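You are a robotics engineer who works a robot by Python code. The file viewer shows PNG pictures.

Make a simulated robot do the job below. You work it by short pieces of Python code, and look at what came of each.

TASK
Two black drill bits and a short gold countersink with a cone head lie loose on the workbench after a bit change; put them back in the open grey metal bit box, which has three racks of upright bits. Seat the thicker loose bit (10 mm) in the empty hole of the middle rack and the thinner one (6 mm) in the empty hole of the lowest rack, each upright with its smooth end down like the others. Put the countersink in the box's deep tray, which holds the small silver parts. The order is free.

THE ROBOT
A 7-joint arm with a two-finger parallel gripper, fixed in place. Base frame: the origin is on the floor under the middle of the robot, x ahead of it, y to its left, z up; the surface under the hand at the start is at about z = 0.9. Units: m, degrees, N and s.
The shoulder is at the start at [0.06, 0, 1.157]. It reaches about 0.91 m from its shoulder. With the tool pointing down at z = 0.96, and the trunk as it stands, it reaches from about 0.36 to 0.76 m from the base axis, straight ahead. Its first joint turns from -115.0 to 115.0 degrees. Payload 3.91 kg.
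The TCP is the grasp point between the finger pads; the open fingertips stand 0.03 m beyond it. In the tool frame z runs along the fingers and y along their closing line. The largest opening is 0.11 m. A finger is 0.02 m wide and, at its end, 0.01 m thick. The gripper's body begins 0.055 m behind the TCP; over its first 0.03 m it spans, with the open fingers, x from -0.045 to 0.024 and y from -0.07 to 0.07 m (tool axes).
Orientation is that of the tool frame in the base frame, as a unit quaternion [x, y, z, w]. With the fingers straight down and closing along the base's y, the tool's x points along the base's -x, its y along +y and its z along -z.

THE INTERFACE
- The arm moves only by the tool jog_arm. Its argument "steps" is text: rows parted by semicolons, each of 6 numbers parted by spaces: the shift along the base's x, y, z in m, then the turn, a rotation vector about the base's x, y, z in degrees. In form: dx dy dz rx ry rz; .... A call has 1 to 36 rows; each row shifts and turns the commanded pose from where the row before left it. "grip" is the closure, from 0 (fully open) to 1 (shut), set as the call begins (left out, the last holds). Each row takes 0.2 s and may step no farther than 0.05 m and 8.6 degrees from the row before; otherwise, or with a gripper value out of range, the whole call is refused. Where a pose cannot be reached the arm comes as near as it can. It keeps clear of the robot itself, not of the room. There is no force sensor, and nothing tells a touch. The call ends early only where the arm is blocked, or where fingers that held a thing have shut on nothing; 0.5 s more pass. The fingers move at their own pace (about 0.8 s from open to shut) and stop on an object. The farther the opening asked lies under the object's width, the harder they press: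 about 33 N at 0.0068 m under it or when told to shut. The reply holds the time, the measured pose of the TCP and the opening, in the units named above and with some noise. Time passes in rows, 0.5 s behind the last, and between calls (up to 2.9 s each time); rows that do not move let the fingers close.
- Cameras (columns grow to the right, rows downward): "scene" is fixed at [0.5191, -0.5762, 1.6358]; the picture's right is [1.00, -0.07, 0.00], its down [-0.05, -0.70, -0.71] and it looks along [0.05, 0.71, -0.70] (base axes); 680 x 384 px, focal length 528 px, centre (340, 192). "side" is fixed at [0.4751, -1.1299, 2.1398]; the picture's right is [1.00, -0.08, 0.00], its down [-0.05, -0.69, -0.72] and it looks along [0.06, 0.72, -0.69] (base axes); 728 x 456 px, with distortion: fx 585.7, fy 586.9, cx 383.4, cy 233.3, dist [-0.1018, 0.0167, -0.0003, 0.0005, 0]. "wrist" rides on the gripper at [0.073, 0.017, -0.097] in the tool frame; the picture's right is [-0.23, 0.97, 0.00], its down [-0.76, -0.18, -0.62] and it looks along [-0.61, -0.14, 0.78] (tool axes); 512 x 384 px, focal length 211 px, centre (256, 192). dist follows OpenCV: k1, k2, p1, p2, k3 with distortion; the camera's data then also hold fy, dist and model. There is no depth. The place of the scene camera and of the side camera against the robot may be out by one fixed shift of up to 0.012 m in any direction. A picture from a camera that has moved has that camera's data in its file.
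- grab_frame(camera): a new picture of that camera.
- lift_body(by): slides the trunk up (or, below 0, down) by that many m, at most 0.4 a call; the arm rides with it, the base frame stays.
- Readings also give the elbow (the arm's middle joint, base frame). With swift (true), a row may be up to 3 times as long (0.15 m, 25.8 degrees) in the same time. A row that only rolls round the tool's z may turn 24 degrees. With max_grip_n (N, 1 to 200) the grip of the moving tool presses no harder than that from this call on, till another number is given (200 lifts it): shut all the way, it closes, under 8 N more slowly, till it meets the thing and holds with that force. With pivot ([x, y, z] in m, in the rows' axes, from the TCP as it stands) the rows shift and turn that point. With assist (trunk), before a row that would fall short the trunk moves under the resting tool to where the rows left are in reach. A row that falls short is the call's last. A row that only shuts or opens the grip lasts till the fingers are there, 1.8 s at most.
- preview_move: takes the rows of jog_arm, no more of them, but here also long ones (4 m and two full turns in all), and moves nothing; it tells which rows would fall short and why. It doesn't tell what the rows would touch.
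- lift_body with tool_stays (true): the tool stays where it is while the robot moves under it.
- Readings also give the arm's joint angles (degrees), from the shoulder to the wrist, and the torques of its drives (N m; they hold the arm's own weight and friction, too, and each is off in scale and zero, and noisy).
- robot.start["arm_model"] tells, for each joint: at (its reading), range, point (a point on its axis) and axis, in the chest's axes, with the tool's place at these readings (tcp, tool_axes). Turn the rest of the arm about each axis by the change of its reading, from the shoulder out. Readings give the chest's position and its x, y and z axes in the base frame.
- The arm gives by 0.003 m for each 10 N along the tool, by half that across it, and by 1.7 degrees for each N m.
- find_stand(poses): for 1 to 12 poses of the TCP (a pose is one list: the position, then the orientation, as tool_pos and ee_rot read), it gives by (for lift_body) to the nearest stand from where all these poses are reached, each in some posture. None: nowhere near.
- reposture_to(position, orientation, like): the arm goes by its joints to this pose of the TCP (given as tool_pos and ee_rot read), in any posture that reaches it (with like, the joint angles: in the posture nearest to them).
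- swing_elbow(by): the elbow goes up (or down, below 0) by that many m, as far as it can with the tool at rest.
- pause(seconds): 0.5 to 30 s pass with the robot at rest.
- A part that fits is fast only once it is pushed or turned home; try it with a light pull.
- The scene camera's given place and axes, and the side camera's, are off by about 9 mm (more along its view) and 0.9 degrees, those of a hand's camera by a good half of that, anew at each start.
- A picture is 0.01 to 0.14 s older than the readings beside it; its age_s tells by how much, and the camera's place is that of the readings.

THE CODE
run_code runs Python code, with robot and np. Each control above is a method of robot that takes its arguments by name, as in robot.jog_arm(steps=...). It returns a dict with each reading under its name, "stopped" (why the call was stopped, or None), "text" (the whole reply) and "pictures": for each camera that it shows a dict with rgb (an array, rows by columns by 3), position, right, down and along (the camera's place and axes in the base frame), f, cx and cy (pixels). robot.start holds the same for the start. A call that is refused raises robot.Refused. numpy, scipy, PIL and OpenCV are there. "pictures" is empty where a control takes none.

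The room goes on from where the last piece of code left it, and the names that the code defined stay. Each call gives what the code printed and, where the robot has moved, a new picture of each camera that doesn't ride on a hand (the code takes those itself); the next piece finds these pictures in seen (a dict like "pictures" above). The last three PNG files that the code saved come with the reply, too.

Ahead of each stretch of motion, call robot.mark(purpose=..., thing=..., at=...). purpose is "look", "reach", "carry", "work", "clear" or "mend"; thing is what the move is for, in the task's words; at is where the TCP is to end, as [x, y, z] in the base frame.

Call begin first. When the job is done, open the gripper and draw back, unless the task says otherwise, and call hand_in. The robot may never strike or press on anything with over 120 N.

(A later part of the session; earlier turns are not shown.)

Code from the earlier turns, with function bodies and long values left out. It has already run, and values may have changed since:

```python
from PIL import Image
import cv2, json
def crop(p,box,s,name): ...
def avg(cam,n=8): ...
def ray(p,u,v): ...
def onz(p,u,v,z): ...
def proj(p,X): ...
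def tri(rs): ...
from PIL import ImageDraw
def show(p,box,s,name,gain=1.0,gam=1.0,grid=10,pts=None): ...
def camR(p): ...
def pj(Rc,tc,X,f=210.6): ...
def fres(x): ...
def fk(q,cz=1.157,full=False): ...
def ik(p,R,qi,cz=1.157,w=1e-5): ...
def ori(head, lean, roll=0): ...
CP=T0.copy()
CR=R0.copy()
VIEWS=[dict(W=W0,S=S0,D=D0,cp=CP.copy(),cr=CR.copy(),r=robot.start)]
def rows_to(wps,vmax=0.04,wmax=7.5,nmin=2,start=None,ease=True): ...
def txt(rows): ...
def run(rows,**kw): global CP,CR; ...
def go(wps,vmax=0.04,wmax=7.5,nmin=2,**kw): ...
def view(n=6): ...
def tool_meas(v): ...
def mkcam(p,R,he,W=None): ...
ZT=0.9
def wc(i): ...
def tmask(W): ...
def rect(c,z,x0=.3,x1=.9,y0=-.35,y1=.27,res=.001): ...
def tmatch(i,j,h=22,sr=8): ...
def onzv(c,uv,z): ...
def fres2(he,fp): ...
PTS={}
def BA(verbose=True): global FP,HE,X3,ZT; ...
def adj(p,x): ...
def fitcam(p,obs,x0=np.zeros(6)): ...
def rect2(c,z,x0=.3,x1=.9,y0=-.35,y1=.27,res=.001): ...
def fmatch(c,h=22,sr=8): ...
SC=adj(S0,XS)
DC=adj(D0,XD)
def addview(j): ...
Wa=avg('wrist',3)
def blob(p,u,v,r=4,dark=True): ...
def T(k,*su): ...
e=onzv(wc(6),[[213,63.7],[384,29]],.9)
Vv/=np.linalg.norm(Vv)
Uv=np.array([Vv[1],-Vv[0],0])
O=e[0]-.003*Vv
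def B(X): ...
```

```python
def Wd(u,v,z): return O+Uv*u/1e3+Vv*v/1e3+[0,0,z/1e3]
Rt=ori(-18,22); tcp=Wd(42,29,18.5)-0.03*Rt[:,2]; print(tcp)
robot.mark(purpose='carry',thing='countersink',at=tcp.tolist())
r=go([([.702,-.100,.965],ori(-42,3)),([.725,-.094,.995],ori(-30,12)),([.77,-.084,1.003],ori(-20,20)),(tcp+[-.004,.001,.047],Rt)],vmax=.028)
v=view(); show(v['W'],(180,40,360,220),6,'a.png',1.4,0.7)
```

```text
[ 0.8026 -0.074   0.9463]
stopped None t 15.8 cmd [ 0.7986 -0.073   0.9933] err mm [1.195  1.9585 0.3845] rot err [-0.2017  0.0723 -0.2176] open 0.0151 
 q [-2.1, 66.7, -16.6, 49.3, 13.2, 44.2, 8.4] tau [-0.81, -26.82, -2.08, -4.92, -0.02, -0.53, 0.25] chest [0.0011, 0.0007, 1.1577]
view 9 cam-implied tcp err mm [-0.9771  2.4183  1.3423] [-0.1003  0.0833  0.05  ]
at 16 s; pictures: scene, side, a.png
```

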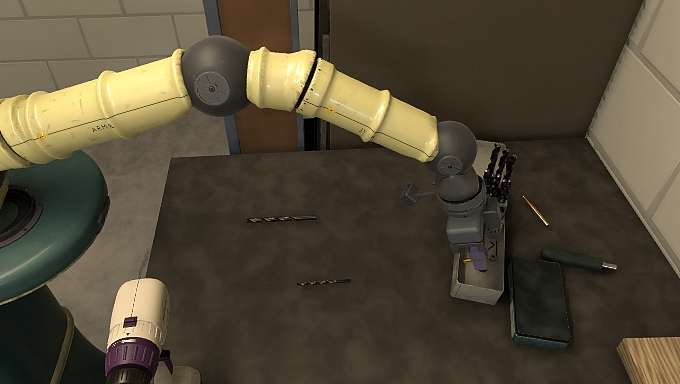

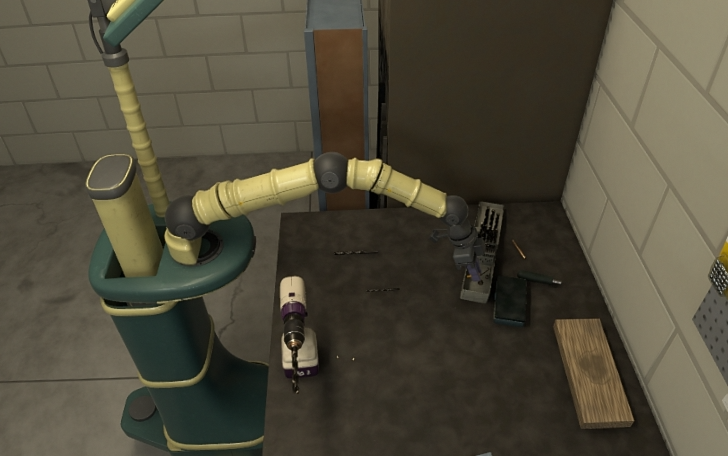

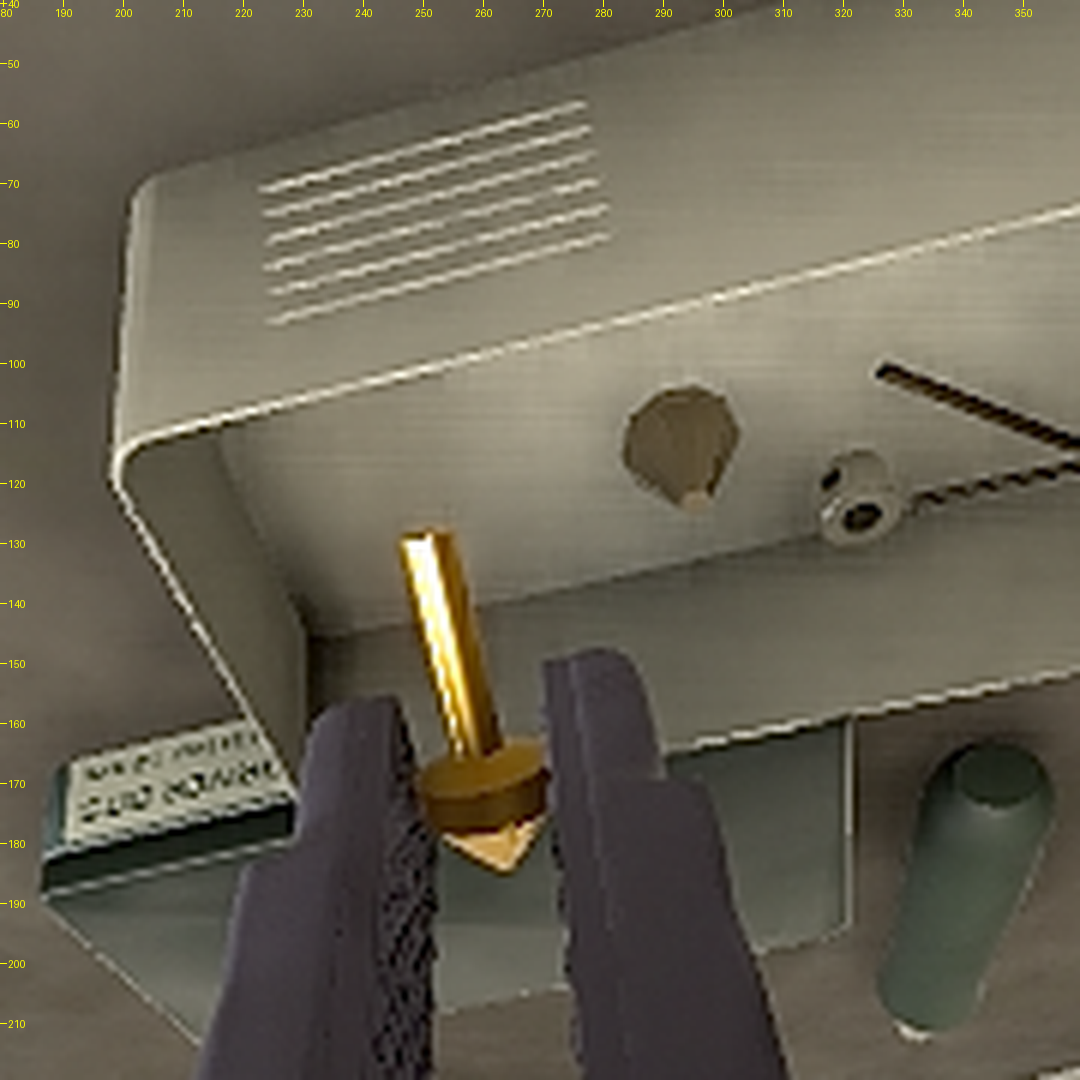

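```python
r=go([(tcp+[0,-.001,-.001],Rt)],vmax=.016)
robot.mark(purpose='clear',thing='countersink',at=(tcp+[-.005,0,.055]).tolist())
r=run([np.zeros(6)],grip=0.80)
v=view(); show(v['W'],(150,80,360,250),5,'a.png',1.4,0.7)
```

```text
stopped None t 17.2 cmd [ 0.8026 -0.075   0.9453] err mm [-0.405  -0.2415  1.3845] rot err [-0.0695  0.1873 -0.1817] open 0.0151 
 q [-1.4, 71.5, -16.0, 47.6, 13.4, 41.0, 8.5] tau [-1.33, -25.92, -1.88, -4.8, -0.09, -0.31, 0.3] chest [0.0011, 0.0006, 1.1577]
stopped None t 18.0 cmd [ 0.8026 -0.075   0.9453] err mm [-1.005   0.5585 -0.4155] rot err [-0.2238  0.2118  0.0189] open 0.0222 
 q [-1.4, 71.6, -16.0, 47.3, 13.4, 41.1, 8.6] tau [-1.12, -26.81, -2.19, -5.05, -0.07, -0.57, 0.22] chest [0.0012, 0.0006, 1.1576]
view 10 cam-implied tcp err mm [-1.8991 -1.4931  0.9183] [-0.1136  0.1049  0.0519]
at 18 s; pictures: scene, side, a.png
```

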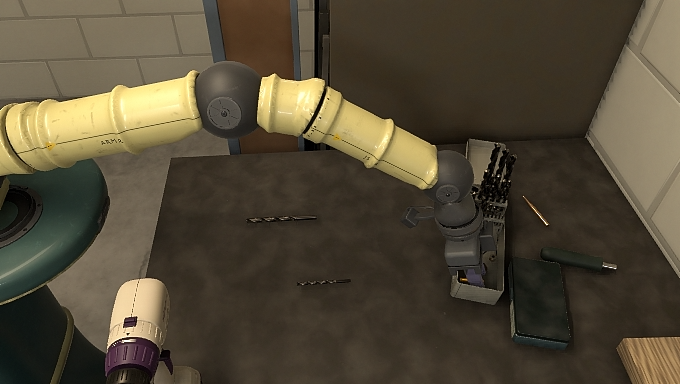

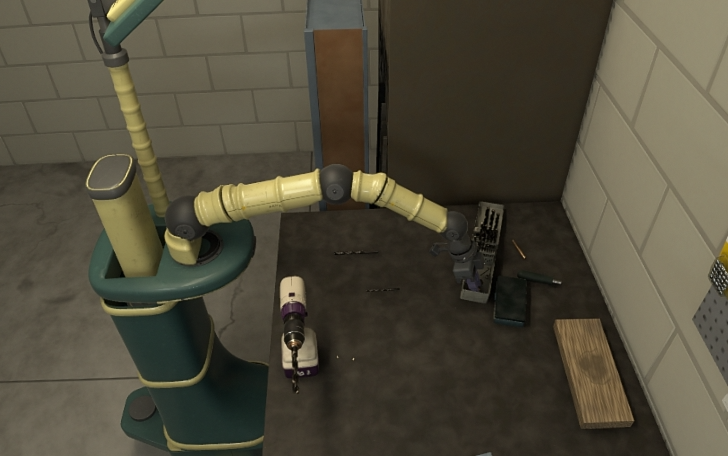

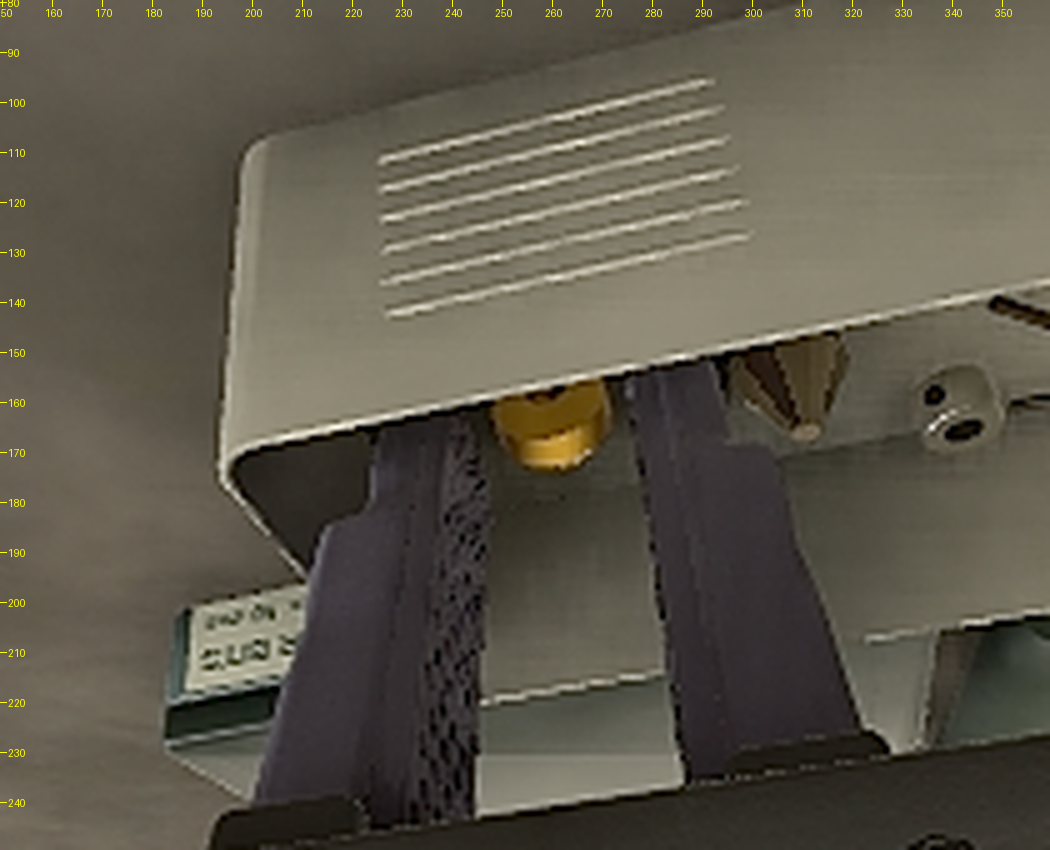

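```python
B10=[onzv(wc(1),[265.3,22.5],ZT+.005)[0],onzv(wc(1),[306.5,133],ZT+.005)[0]]; B6=[onzv(wc(2),[220,61.8],ZT+.003)[0],onzv(wc(2),[279,138.8],ZT+.003)[0]]
print(B6,B10)
print('drill rear',tri([ray(SC,143,280),ray(DC,292,277.5)]))
def curve(pts,ang,n=24):
    # smooth spline through points; ang = (head,lean,roll) at the same knots; knots given as first column
    from scipy.interpolate import PchipInterpolator as PC
    pts=np.array(pts,float); t=pts[:,0]; s=np.linspace(t[0],t[-1],n+1)[1:]
    P=PC(t,pts[:,1:])(s); A=PC(t,np.array(ang,float))(s); return [(p,ori(*a)) for p,a in zip(P,A)]
up=CP+[-.005,.001,.05]
pre6=np.array([B6[0][0]+.007-.01414,B6[0][1],.9289+.022])
wps=[(up,Rt)]+curve([[0,*up],[.25,.735,-.065,1.035],[.6,.60,-.055,1.025],[.88,.51,-.05,.98],[1,*pre6]],[[-18,22,0],[-13,28,-45],[-6,37,-115],[0,45,-172],[0,45,-180]])
rows=rows_to(wps,vmax=.03,wmax=8.4); print(len(rows))
pv=robot.preview_move(steps=txt(rows)); print(pv['text'],pv.keys())
# rectified rack tops
def rectbox(c,z,u0=0,u1=45,v0=128,v1=172,res=.1):
    U,V=np.meshgrid(np.arange(u0,u1,res),np.arange(v1,v0,-res)); X=O+np.outer(U.ravel(),Uv)/1e3+np.outer(V.ravel(),Vv)/1e3+[0,0,z/1e3]
    uv=proj(c,X).astype(np.float32); im=cv2.remap(c['rgbf'].astype(np.float32),uv[:,0].reshape(U.shape),uv[:,1].reshape(U.shape),cv2.INTER_CUBIC)
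    im=Image.fromarray((np.clip(im/255*1.4,0,1)**.7*255).astype(np.uint8)); d=ImageDraw.Draw(im)
    for u in range(u0,u1,5): d.line([(u-u0)/res,0,(u-u0)/res,6],fill='yellow'); d.text(((u-u0)/res-4,7),str(u),fill='yellow')
    for v in range(v0+(-v0)%5,v1,5): d.line([0,(v1-v)/res,6,(v1-v)/res],fill='yellow'); d.text((8,(v1-v)/res-5),str(v),fill='yellow')
    return np.array(im)
Image.fromarray(np.vstack([np.hstack([rectbox(c,z) for c in(wc(5),wc(6),SC)]) for z in(60.7,80)])).save('a.png')
```

```text
[array([ 0.5074, -0.0502,  0.9026]), array([ 0.599 , -0.05  ,  0.9026])] [array([0.4179, 0.1007, 0.9046]), array([0.5494, 0.0998, 0.9046])]
drill rear (array([ 0.3276, -0.178 ,  1.1093]), [np.float64(4.4274898581482565e-08), np.float64(4.427489876081781e-08)])
27
every row is in reach dict_keys(['stopped', 'text', 'every row is in reach', 'pictures'])
at 18 s; pictures: scene, side, a.png
```

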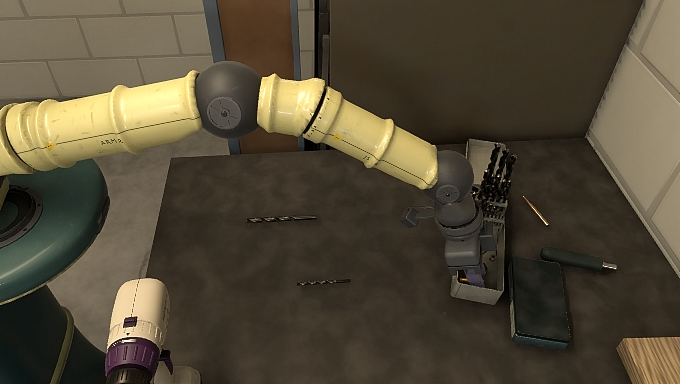

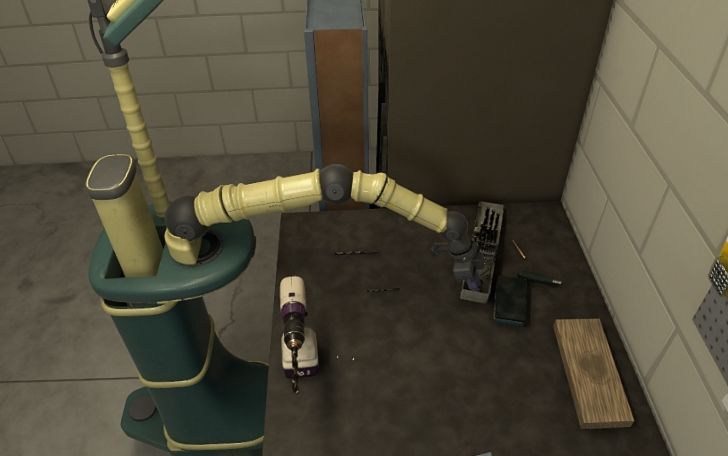

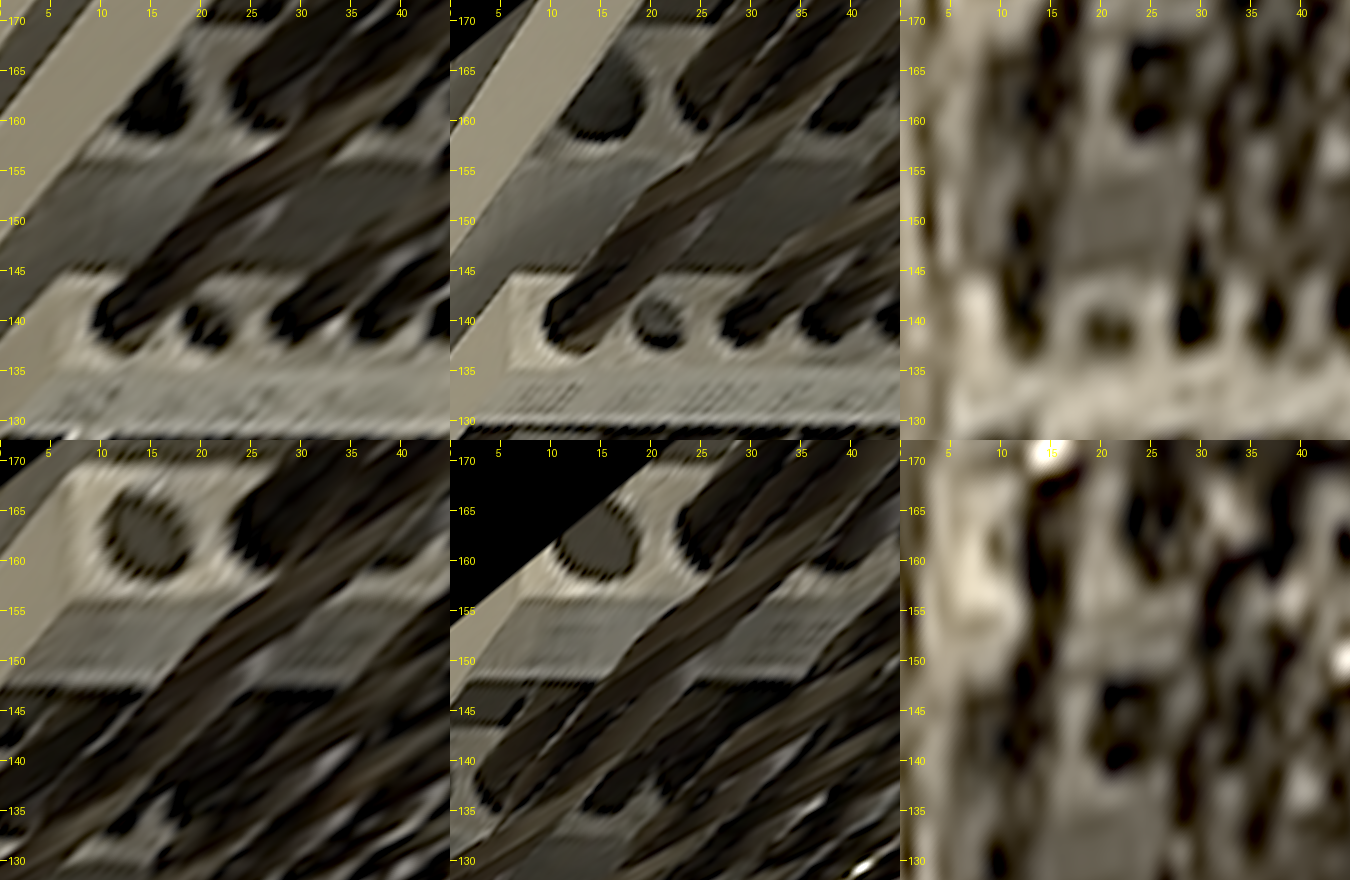

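```python
robot.mark(purpose='reach',thing='thinner loose bit (6 mm)',at=[pre6[0],pre6[1],0.929])
r=run(rows)
v=view(); addview(len(VIEWS)-1); BA(False); print((v['p']-v['cp'])*1e3)
show(v['W'],(0,0,512,300),2,'a.png',1.4,0.75,grid=50)
show(v['W'],(200,30,320,200),7,'b.png',1.8,0.7,pts=proj(wc(11),np.array(B6)))
```

```text
stopped None t 23.8 cmd [ 0.5003 -0.0502  0.9509] err mm [ 0.4924  0.8125 -0.1   ] rot err [-0.062  -0.0282 -0.1497] open 0.0222 
 q [-27.5, 56.0, -44.6, 142.3, -28.4, -63.4, -140.2] tau [-0.56, -17.9, -4.14, 0.69, 0.43, -0.63, 0.28] chest [0.0004, -0.0, 1.1562]
view 11 cam-implied tcp err mm [0.4418 0.1239 2.1046] [-0.0147 -0.0578  0.1426]
(0, 11, 69) (1, 11, 57) (2, 11, 42) (3, 11, 13) (4, 11, 6) Traceback (most recent call last):
  File "code23", line 4, in <module>
    v=view(); addview(len(VIEWS)-1); BA(False); print((v['p']-v['cp'])*1e3)
              ~~~~~~~^^^^^^^^^^^^^^
  File "code16", line 5, in addview
    m=tmatch(i,j)
  File "code7", line 29, in tmatch
    ci,cj=wc(i),wc(j); A,ma,xs,ys=rect(ci,ZT); B,mb,_,_=rect(cj,ZT); out=[]
          ~~^^^
  File "code7", line 14, in wc
    def wc(i): v=VIEWS[i]; return mkcam(v['p'],v['R'],HE,v['W'])
                                        ~^^^^^
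KeyError: 'p'
at 24 s; pictures: scene, side
```

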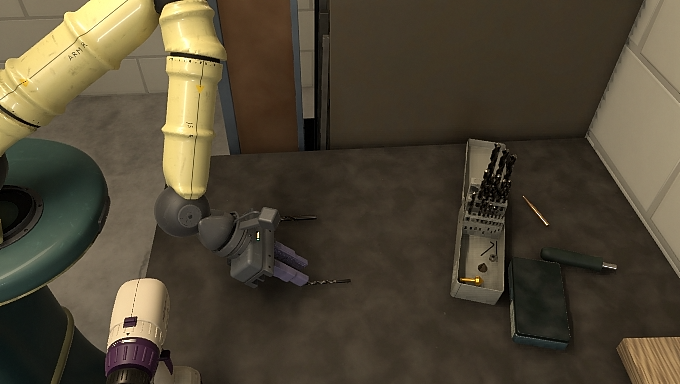

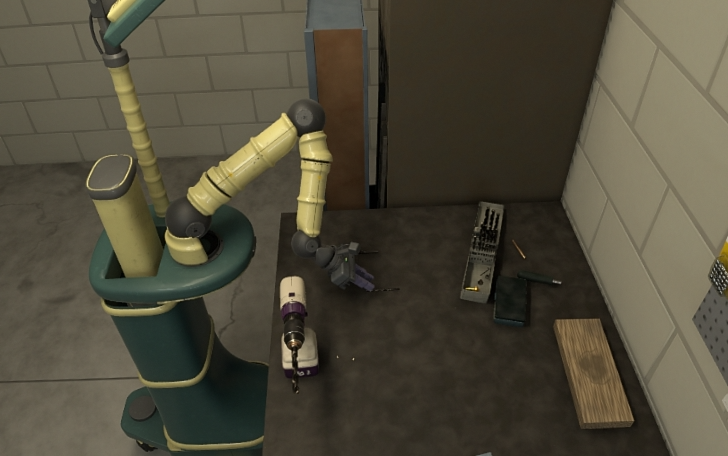

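```python
for i in(9,10): VIEWS[i]['p'],VIEWS[i]['R']=tool_meas(VIEWS[i])
PTS['ribA']+=[(9,222.7,71.2),(10,225,111.7)];PTS['ribB']+=[(9,277.3,56.5),(10,292.3,95.6)];PTS['ribC']+=[(9,223.7,93.3),(10,226.7,142.9)];PTS['ribD']+=[(9,281,78.5),(10,299.6,126.4)]
PTS['collar']+=[(9,323.2,125.5),(10,342.2,165.4)];PTS['screw']+=[(9,317.9,119),(10,336.3,158.6)]; PTS.pop('key')
addview(11); BA(); v=VIEWS[11]
B6=[onzv(wc(2),[220,61.8],ZT+.003)[0],onzv(wc(2),[279,138.8],ZT+.003)[0]]
show(v['W'],(0,0,512,300),2,'a.png',1.4,0.75,grid=50)
show(v['W'],(200,30,320,200),7,'b.png',1.8,0.7,pts=proj(wc(11),np.array(B6)))
```

```text
(0, 11, 69) (1, 11, 57) (2, 11, 42) (3, 11, 13) (4, 11, 6) HE [ 0.3304 -0.1725  0.0344] [ 2.4173 -2.4579 -1.3587] ZT 0.8996 +-0.0007 FP [-0.4035  0.7716  0.0822] cost 162.98800482070382 1523
[ 0.3  0.2  0.2  0.4  0.   0.1  0.  -0.2 -0.   0.   0.3 -0.1 -0.1  0.
 -0.5  0.4 -0.1  0.5 -0.1 -0.4]
0 vs cmd [ 0.2  0.3 -0.2] [-0.06  0.05 -0.01]
1 vs cmd [ 1.1 -1.7  0.8] [0.21 0.22 0.03]
2 vs cmd [-0.7  0.1 -0.1] [ 0.02 -0.11  0.12]
3 vs cmd [-0.5  0.1  0. ] [ 0.14 -0.13 -0.  ]
4 vs cmd [ 0.4  1.5 -0.4] [ 0.09 -0.11 -0.15]
5 vs cmd [-1.  -1.9 -1.4] [ 0.04 -0.01 -0.01]
6 vs cmd [-1.  -0.4 -0.1] [ 0.07  0.12 -0.1 ]
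7 vs cmd [ 1.2 -0.  -0.3] [ 0.12 -0.3  -0.19]
8 vs cmd [0.1 1.2 1.1] [0.04 0.03 0.02]
9 vs cmd [0.4 1.6 0.5] [-0.12  0.04 -0.08]
10 vs cmd [-0.6 -0.1  0.4] [-0.09  0.11  0.01]
11 vs cmd [0.6 0.6 0.9] [ 0.05 -0.04  0.08]
at 24 s; pictures: a.png, b.png
```

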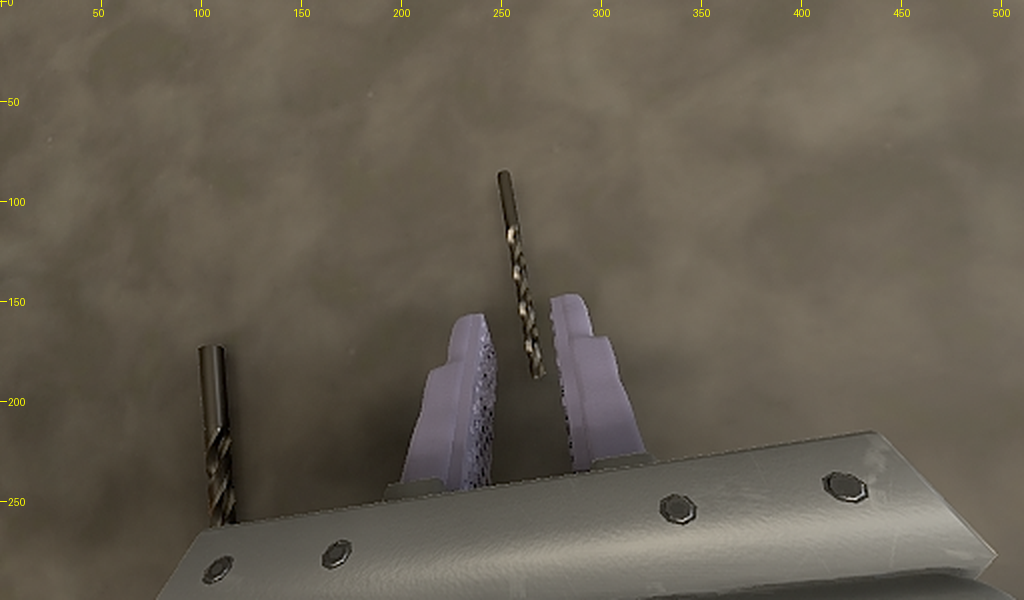

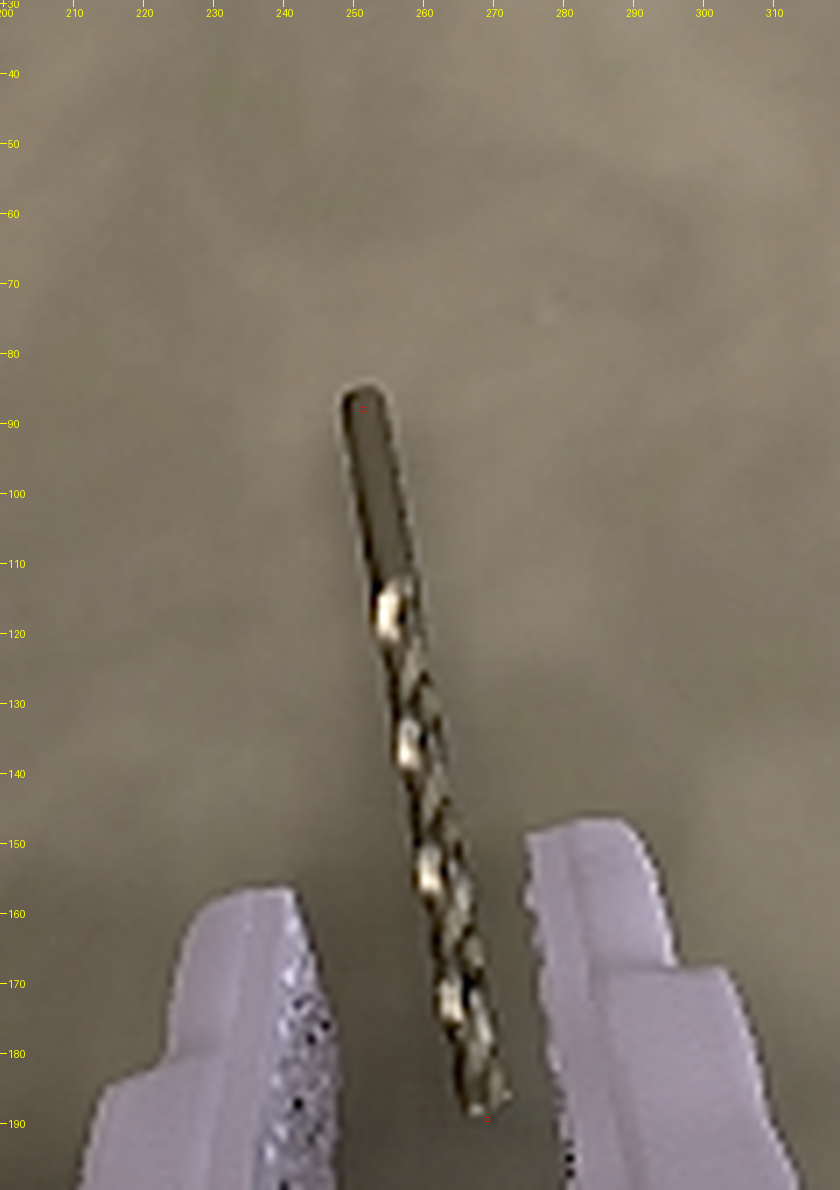

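```python
e=onzv(wc(11),[[268.7,188.7],[251.1,86.3]],ZT+.003); print(e,B6)
g6=np.array([(e[0][0]+B6[0][0])/2+.007-.01414-.0003,(e[0][1]+B6[0][1])/2-.0004,.9283]); print(g6)
r=go([(g6+[0,0,.006],CR),(g6,CR)],vmax=.009,grip=0.85)
v=view(); addview(12); BA(False); print((v['p']-v['cp'])*1e3, v['p']+v['R']@[-.01,0,.03])
show(v['W'],(210,70,310,200),9,'b.png',1.8,0.7)
show(v['S'],(270,255,360,305),12,'a.png',1.8,0.7)
```

```text
[[ 0.5079 -0.05    0.9026]
 [ 0.6004 -0.05    0.9026]] [array([ 0.5072, -0.0503,  0.9026]), array([ 0.5987, -0.0501,  0.9026])]
[ 0.5001 -0.0505  0.9283]
stopped None t 25.1 cmd [ 0.5001 -0.0505  0.9283] err mm [-1.1055  0.1416  0.9   ] rot err [ 0.1058 -0.134   0.0438] open 0.0168 
 q [-26.0, 60.0, -41.9, 141.6, -25.3, -66.2, -141.5] tau [-1.09, -17.66, -4.85, 1.41, 0.38, -0.62, 0.22] chest [0.0, -0.0006, 1.1574]
view 12 cam-implied tcp err mm [-2.2237 -0.5543 -0.0201] [-0.0634 -0.023   0.1251]
(0, 12, 32) (1, 12, 26) (2, 12, 33) (3, 12, 4) (11, 12, 55) HE [ 0.3256 -0.1959  0.027 ] [ 2.3829 -2.419  -1.2785] ZT 0.8996 +-0.0007 FP [-0.4075  0.7574  0.0986] cost 188.7963709702175 1829
[-1.1044  0.4125  0.2416] [ 0.5132 -0.0501  0.9003]
at 25 s; pictures: scene, side, b.png, a.png
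```

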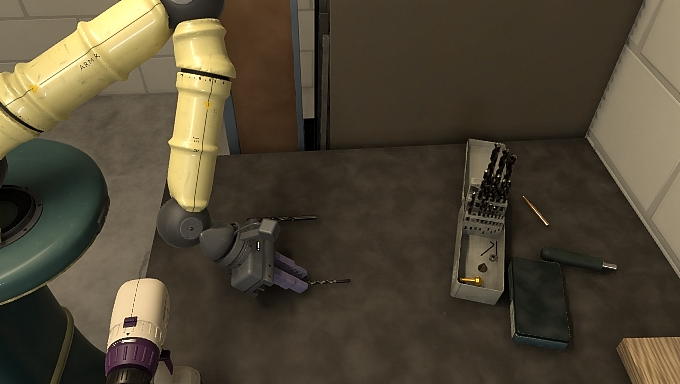

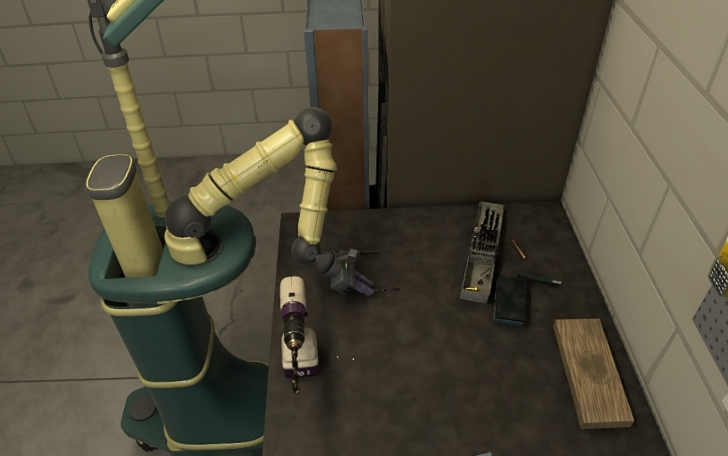

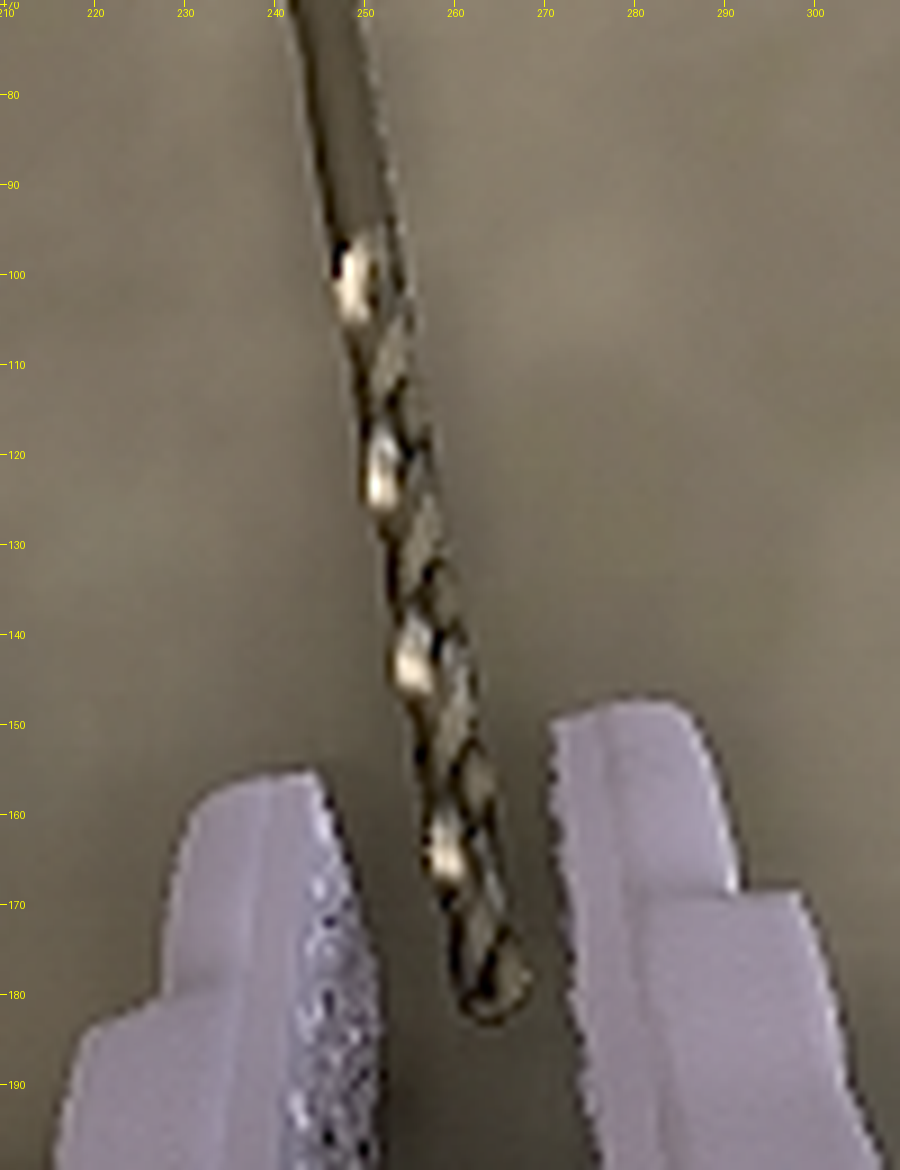

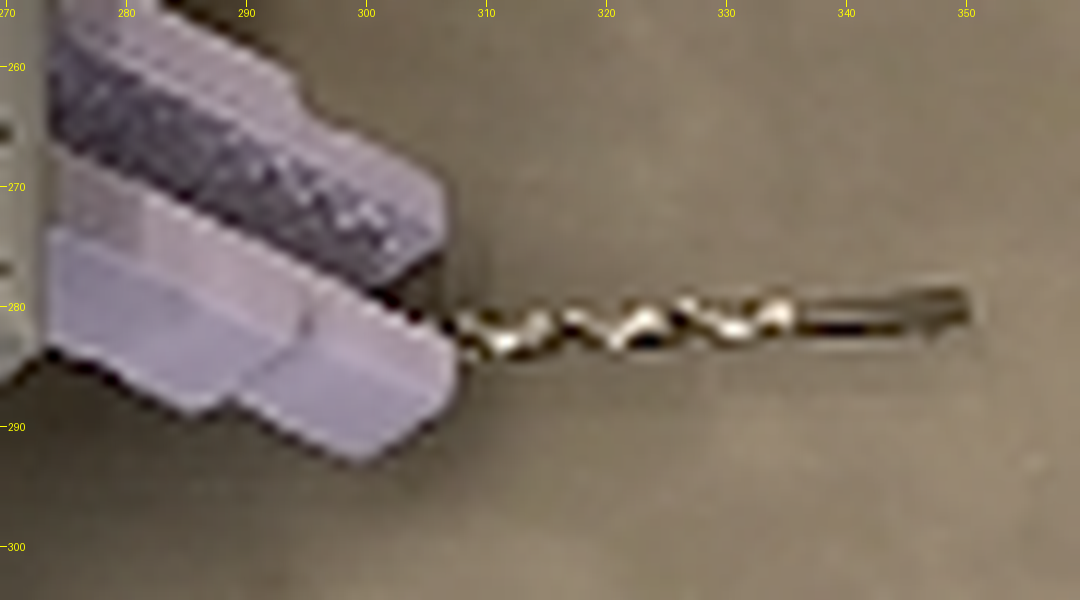

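```python
r=run([np.array([.0016,-.0004,-.001,0,0,0])])
if abs(r['joint torques'][5]+0.62)<1.2:
    r=run([np.zeros(6)],grip=1.0,max_grip_n=15)
v=view(); addview(13); BA(False); print((v['p']-v['cp'])*1e3, v['p']+v['R']@[-.01,0,.03])
show(v['W'],(210,50,310,200),8,'b.png',1.8,0.7)
show(v['S'],(270,255,360,305),12,'a.png',1.8,0.7)
```

```text
stopped None t 25.6 cmd [ 0.5017 -0.0509  0.9273] err mm [-1.2055  2.0416  0.2   ] rot err [ 0.    -0.134 -0.   ] open 0.0167 
 q [-26.0, 60.1, -41.9, 141.4, -25.2, -66.1, -141.4] tau [-0.86, -15.25, -4.27, 1.01, 0.33, -0.38, 0.16] chest [-0.0002, -0.0005, 1.1574]
stopped None t 26.8 cmd [ 0.5017 -0.0509  0.9273] err mm [-0.8055  0.4416 -0.2   ] rot err [ 0.    -0.178 -0.   ] open 0.0048 
 q [-26.1, 60.1, -41.9, 141.2, -25.3, -65.9, -141.3] tau [-1.07, -16.46, -4.56, 1.49, 0.34, -0.66, 0.22] chest [0.0, -0.0006, 1.1573]
view 13 cam-implied tcp err mm [-0.5562  0.7252  2.6295] [-0.052 -0.177 -0.025]
(0, 13, 33) (1, 13, 25) (2, 13, 34) (3, 13, 4) (11, 13, 57) (12, 13, 62) HE [ 0.3156 -0.2049  0.0273] [ 2.3867 -2.4004 -1.2091] ZT 0.8996 +-0.0006 FP [-0.4073  0.7542  0.1274] cost 217.04621274835313 2265
[-0.3714  0.6759  1.0033] [ 0.5155 -0.0503  0.9001]
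at 27 s; pictures: scene, side, b.png, a.png
```

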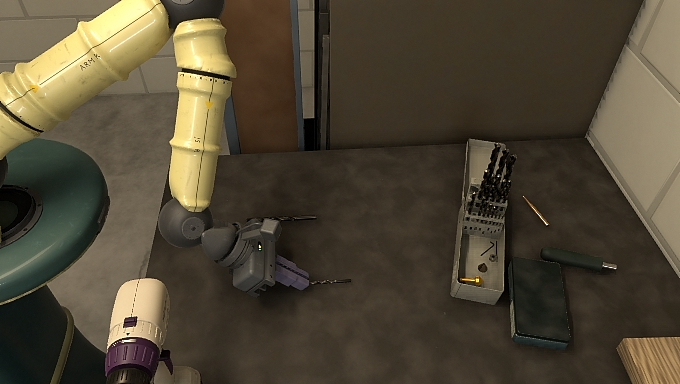

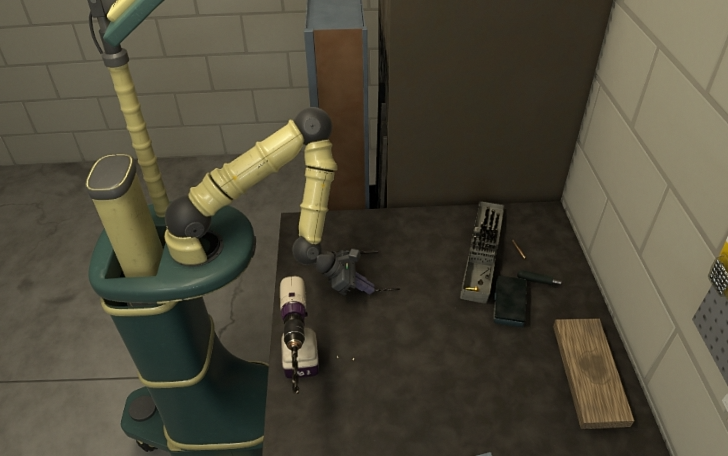

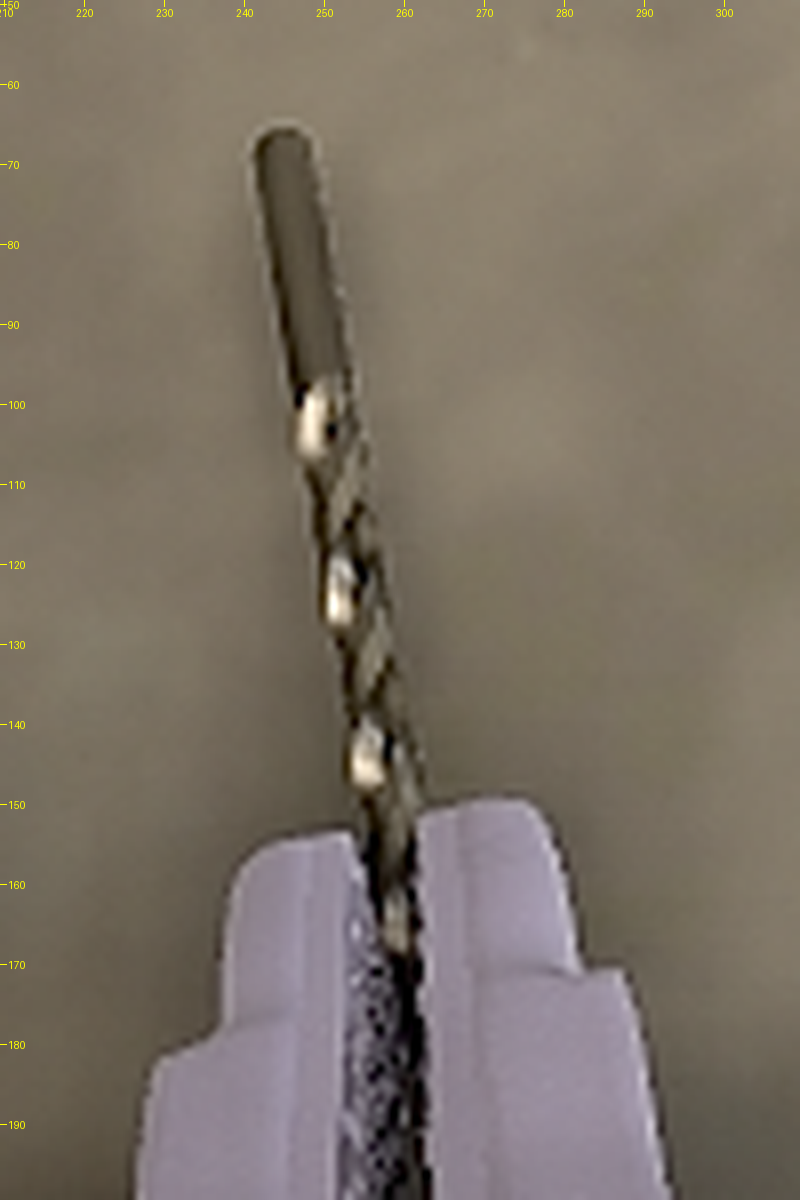

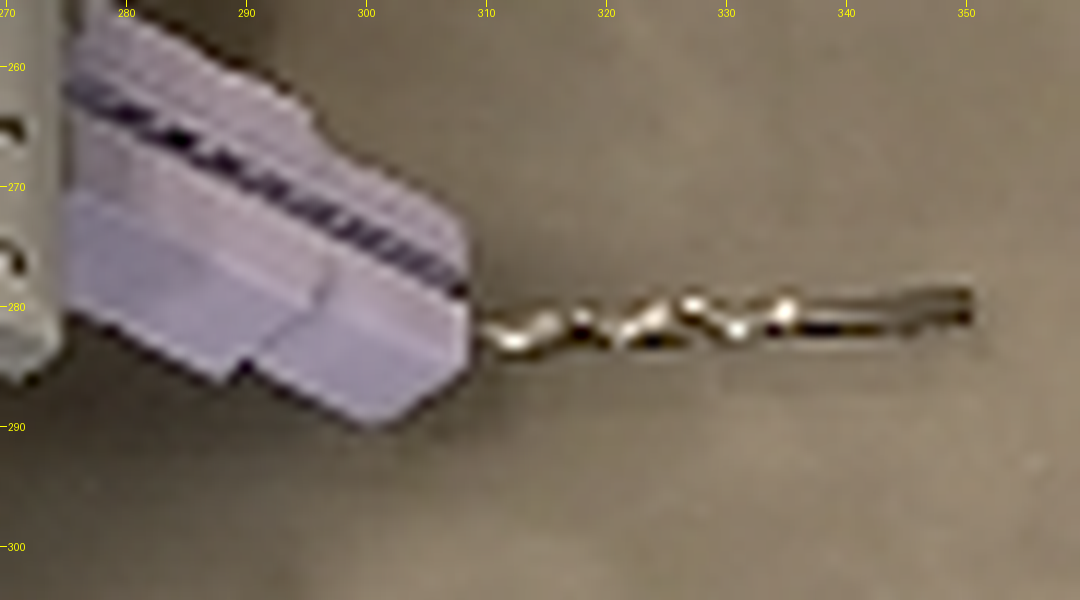

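```python
H6=Wd(20.7,139.6,60.7); print(H6)
Ri=ori(32,45,0)
v=VIEWS[13]; E6=v['R'].T@(onzv(wc(13),[244.8,67],ZT+.003)[0]-v['p']); A6=v['R'].T@np.array([1.,0,0]); print(E6,A6, H6-Ri@E6)
robot.mark(purpose='carry',thing='thinner loose bit (6 mm)',at=(H6-Ri@E6-[0,0,.02]).tolist())
r=go([(CP+[.002,0,.025],CR)],vmax=.012)
v=view()
show(v['W'],(210,50,310,200),8,'b.png',1.8,0.7)
show(v['S'],(270,245,360,305),12,'a.png',1.8,0.7)
```

```text
[0.8274 0.0343 0.9607]
[0.0529 0.0002 0.0896] [0.7055 0.0006 0.7087] [0.8054 0.0204 1.0615]
stopped None t 28.1 cmd [ 0.5037 -0.0509  0.9523] err mm [-0.0055  1.0416 -0.1   ] rot err [-0.0439 -0.178   0.1059] open 0.0048 
 q [-26.9, 55.8, -44.0, 141.7, -28.3, -62.8, -140.7] tau [-1.13, -16.54, -4.3, 0.32, 0.52, -0.83, 0.24] chest [0.0, -0.0006, 1.1573]
view 14 cam-implied tcp err mm [-1.1128 -0.2397 -0.7586] [-0.156   0.0153  0.1558]
at 28 s; pictures: scene, side, b.png, a.png
```

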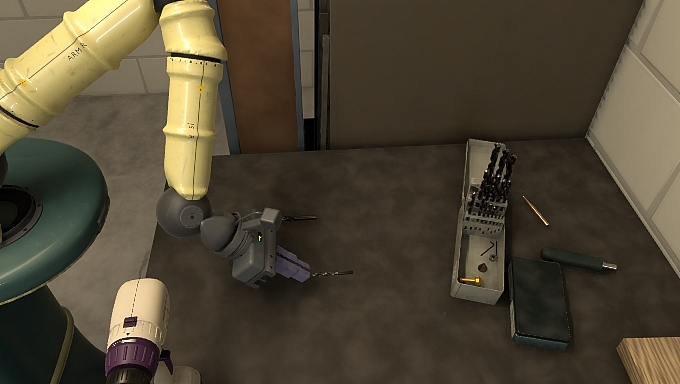

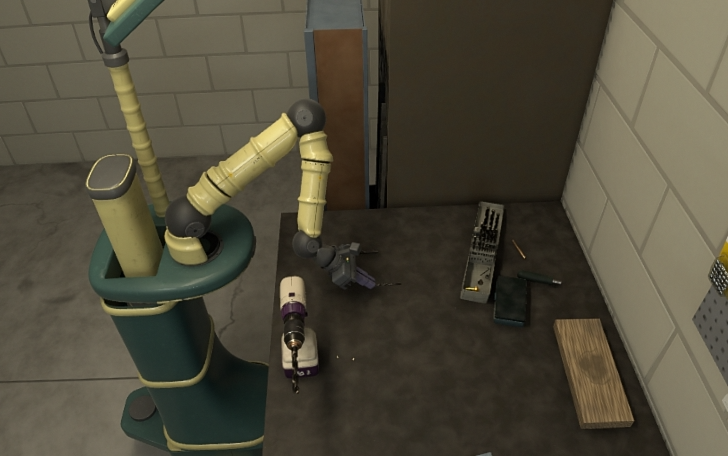

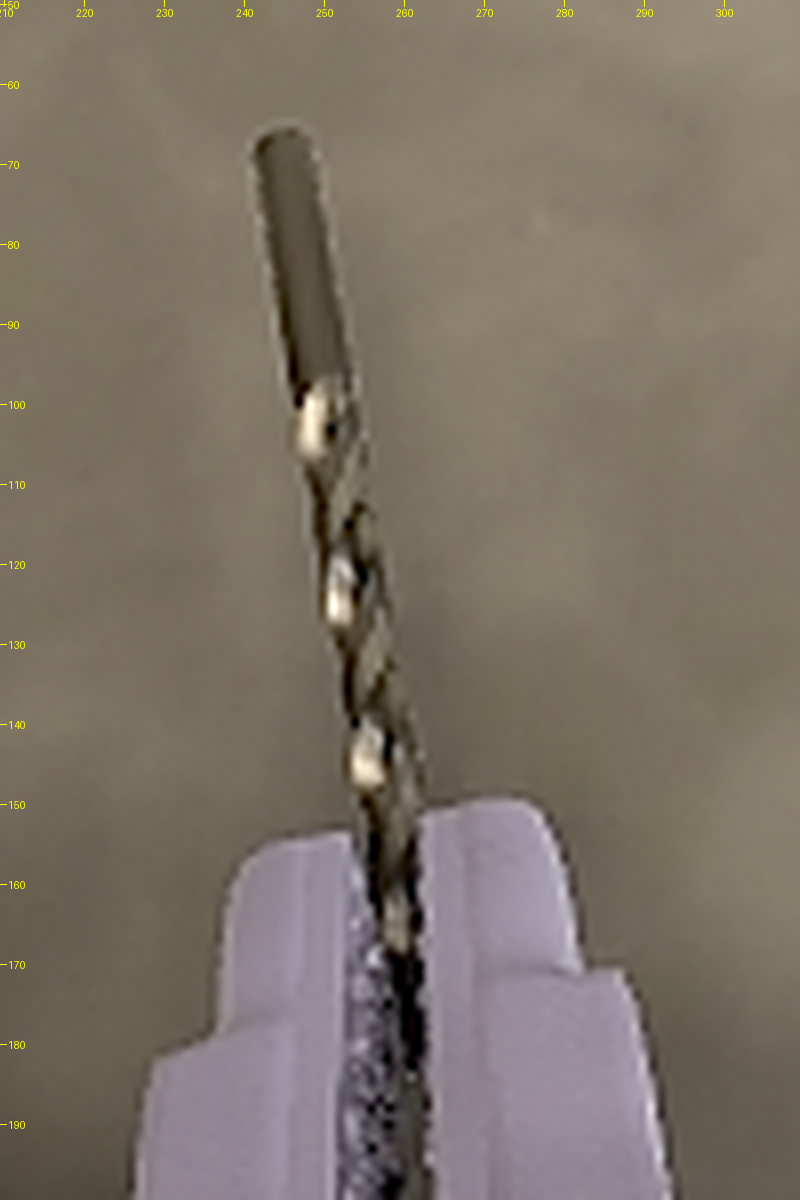

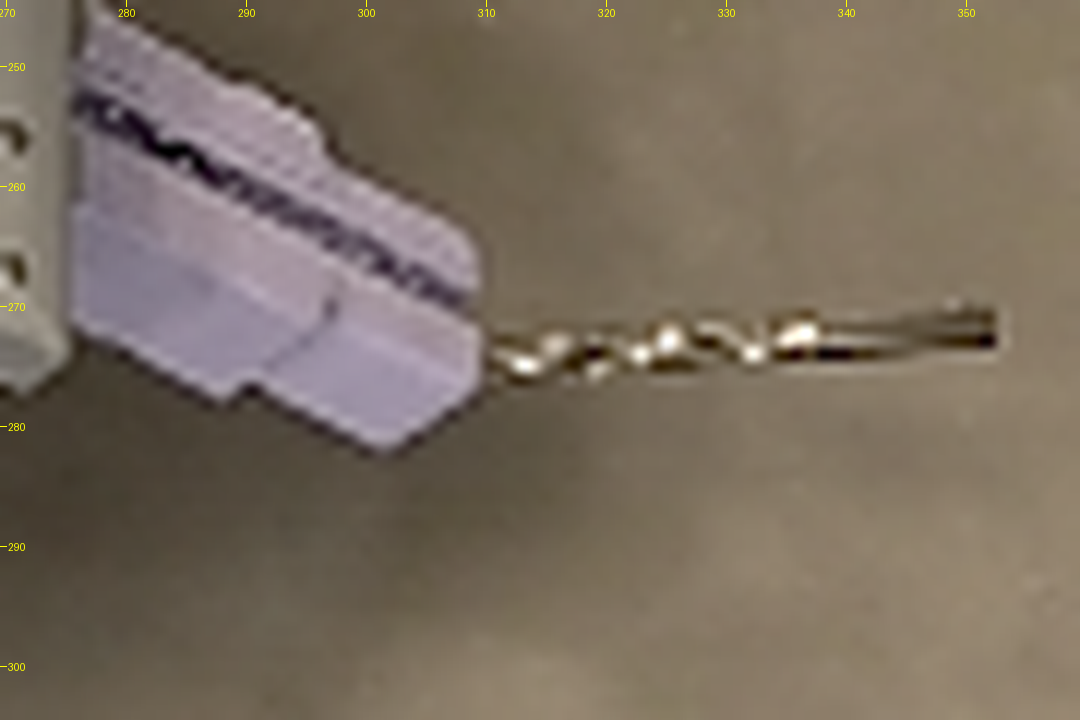

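```python
addview(14)
top=H6+[0,0,.062]-Ri@E6
wps=curve([[0,*CP],[.3,.565,-.052,1.025],[.6,.67,-.045,1.09],[.85,.765,-.02,1.126],[1,*top]],[[0,45,-180],[6,45,-122],[17,45,-60],[28,45,-12],[32,45,0]])
print(np.array([np.r_[B(p+R@E6)[0]] for p,R in wps])[::2])
rows=rows_to(wps,vmax=.022,wmax=7.5); print(len(rows))
pv=robot.preview_move(steps=txt(rows)); print(pv['text'])
if 'every row is in reach' in pv['text']:
    r=run(rows)
    v=view(); v['p'],v['R']=tool_meas(v)
    show(v['W'],(0,0,512,300),2,'a.png',1.4,0.75,grid=50)
    show(v['W'],(180,0,330,130),8,'b.png',1.4,0.7,pts=proj(wc(15),np.array([H6,Wd(14.5,162.3,80)])))
```

```text
(0, 14, 68) (1, 14, 56) (2, 14, 44) (3, 14, 11) (4, 14, 6) (11, 14, 105) (12, 14, 70) (13, 14, 72) [[-157.2  -15.3   36.5]
 [-141.5  -22.9   54.4]
 [-125.3  -28.2   68.9]
 [-109.3  -30.9   80.4]
 [ -92.2  -29.1   89.6]
 [ -73.   -21.    97.5]
 [ -53.8   -7.8  104. ]
 [ -36.6    9.1  109.5]
 [ -20.4   32.8  117. ]
 [  -5.2   61.   124.3]
 [   8.3   88.8  125.7]
 [  17.3  122.   124.3]]
24
every row is in reach
stopped None t 33.5 cmd [0.8054 0.0204 1.1235] err mm [-0.9358 -1.0178 -0.1893] rot err [ 0.1269 -0.1391 -0.0269] open 0.0048 
 q [-0.9, 51.8, -12.6, 64.5, -119.4, -40.3, 104.0] tau [-1.63, -24.82, -1.29, -6.22, 0.39, 0.03, 0.18] chest [-0.0001, -0.0005, 1.1569]
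view 15 cam-implied tcp err mm [-2.1459 -1.6346  1.1224] [ 0.0348 -0.0786  0.0977]
at 34 s; pictures: scene, side, a.png, b.png
```

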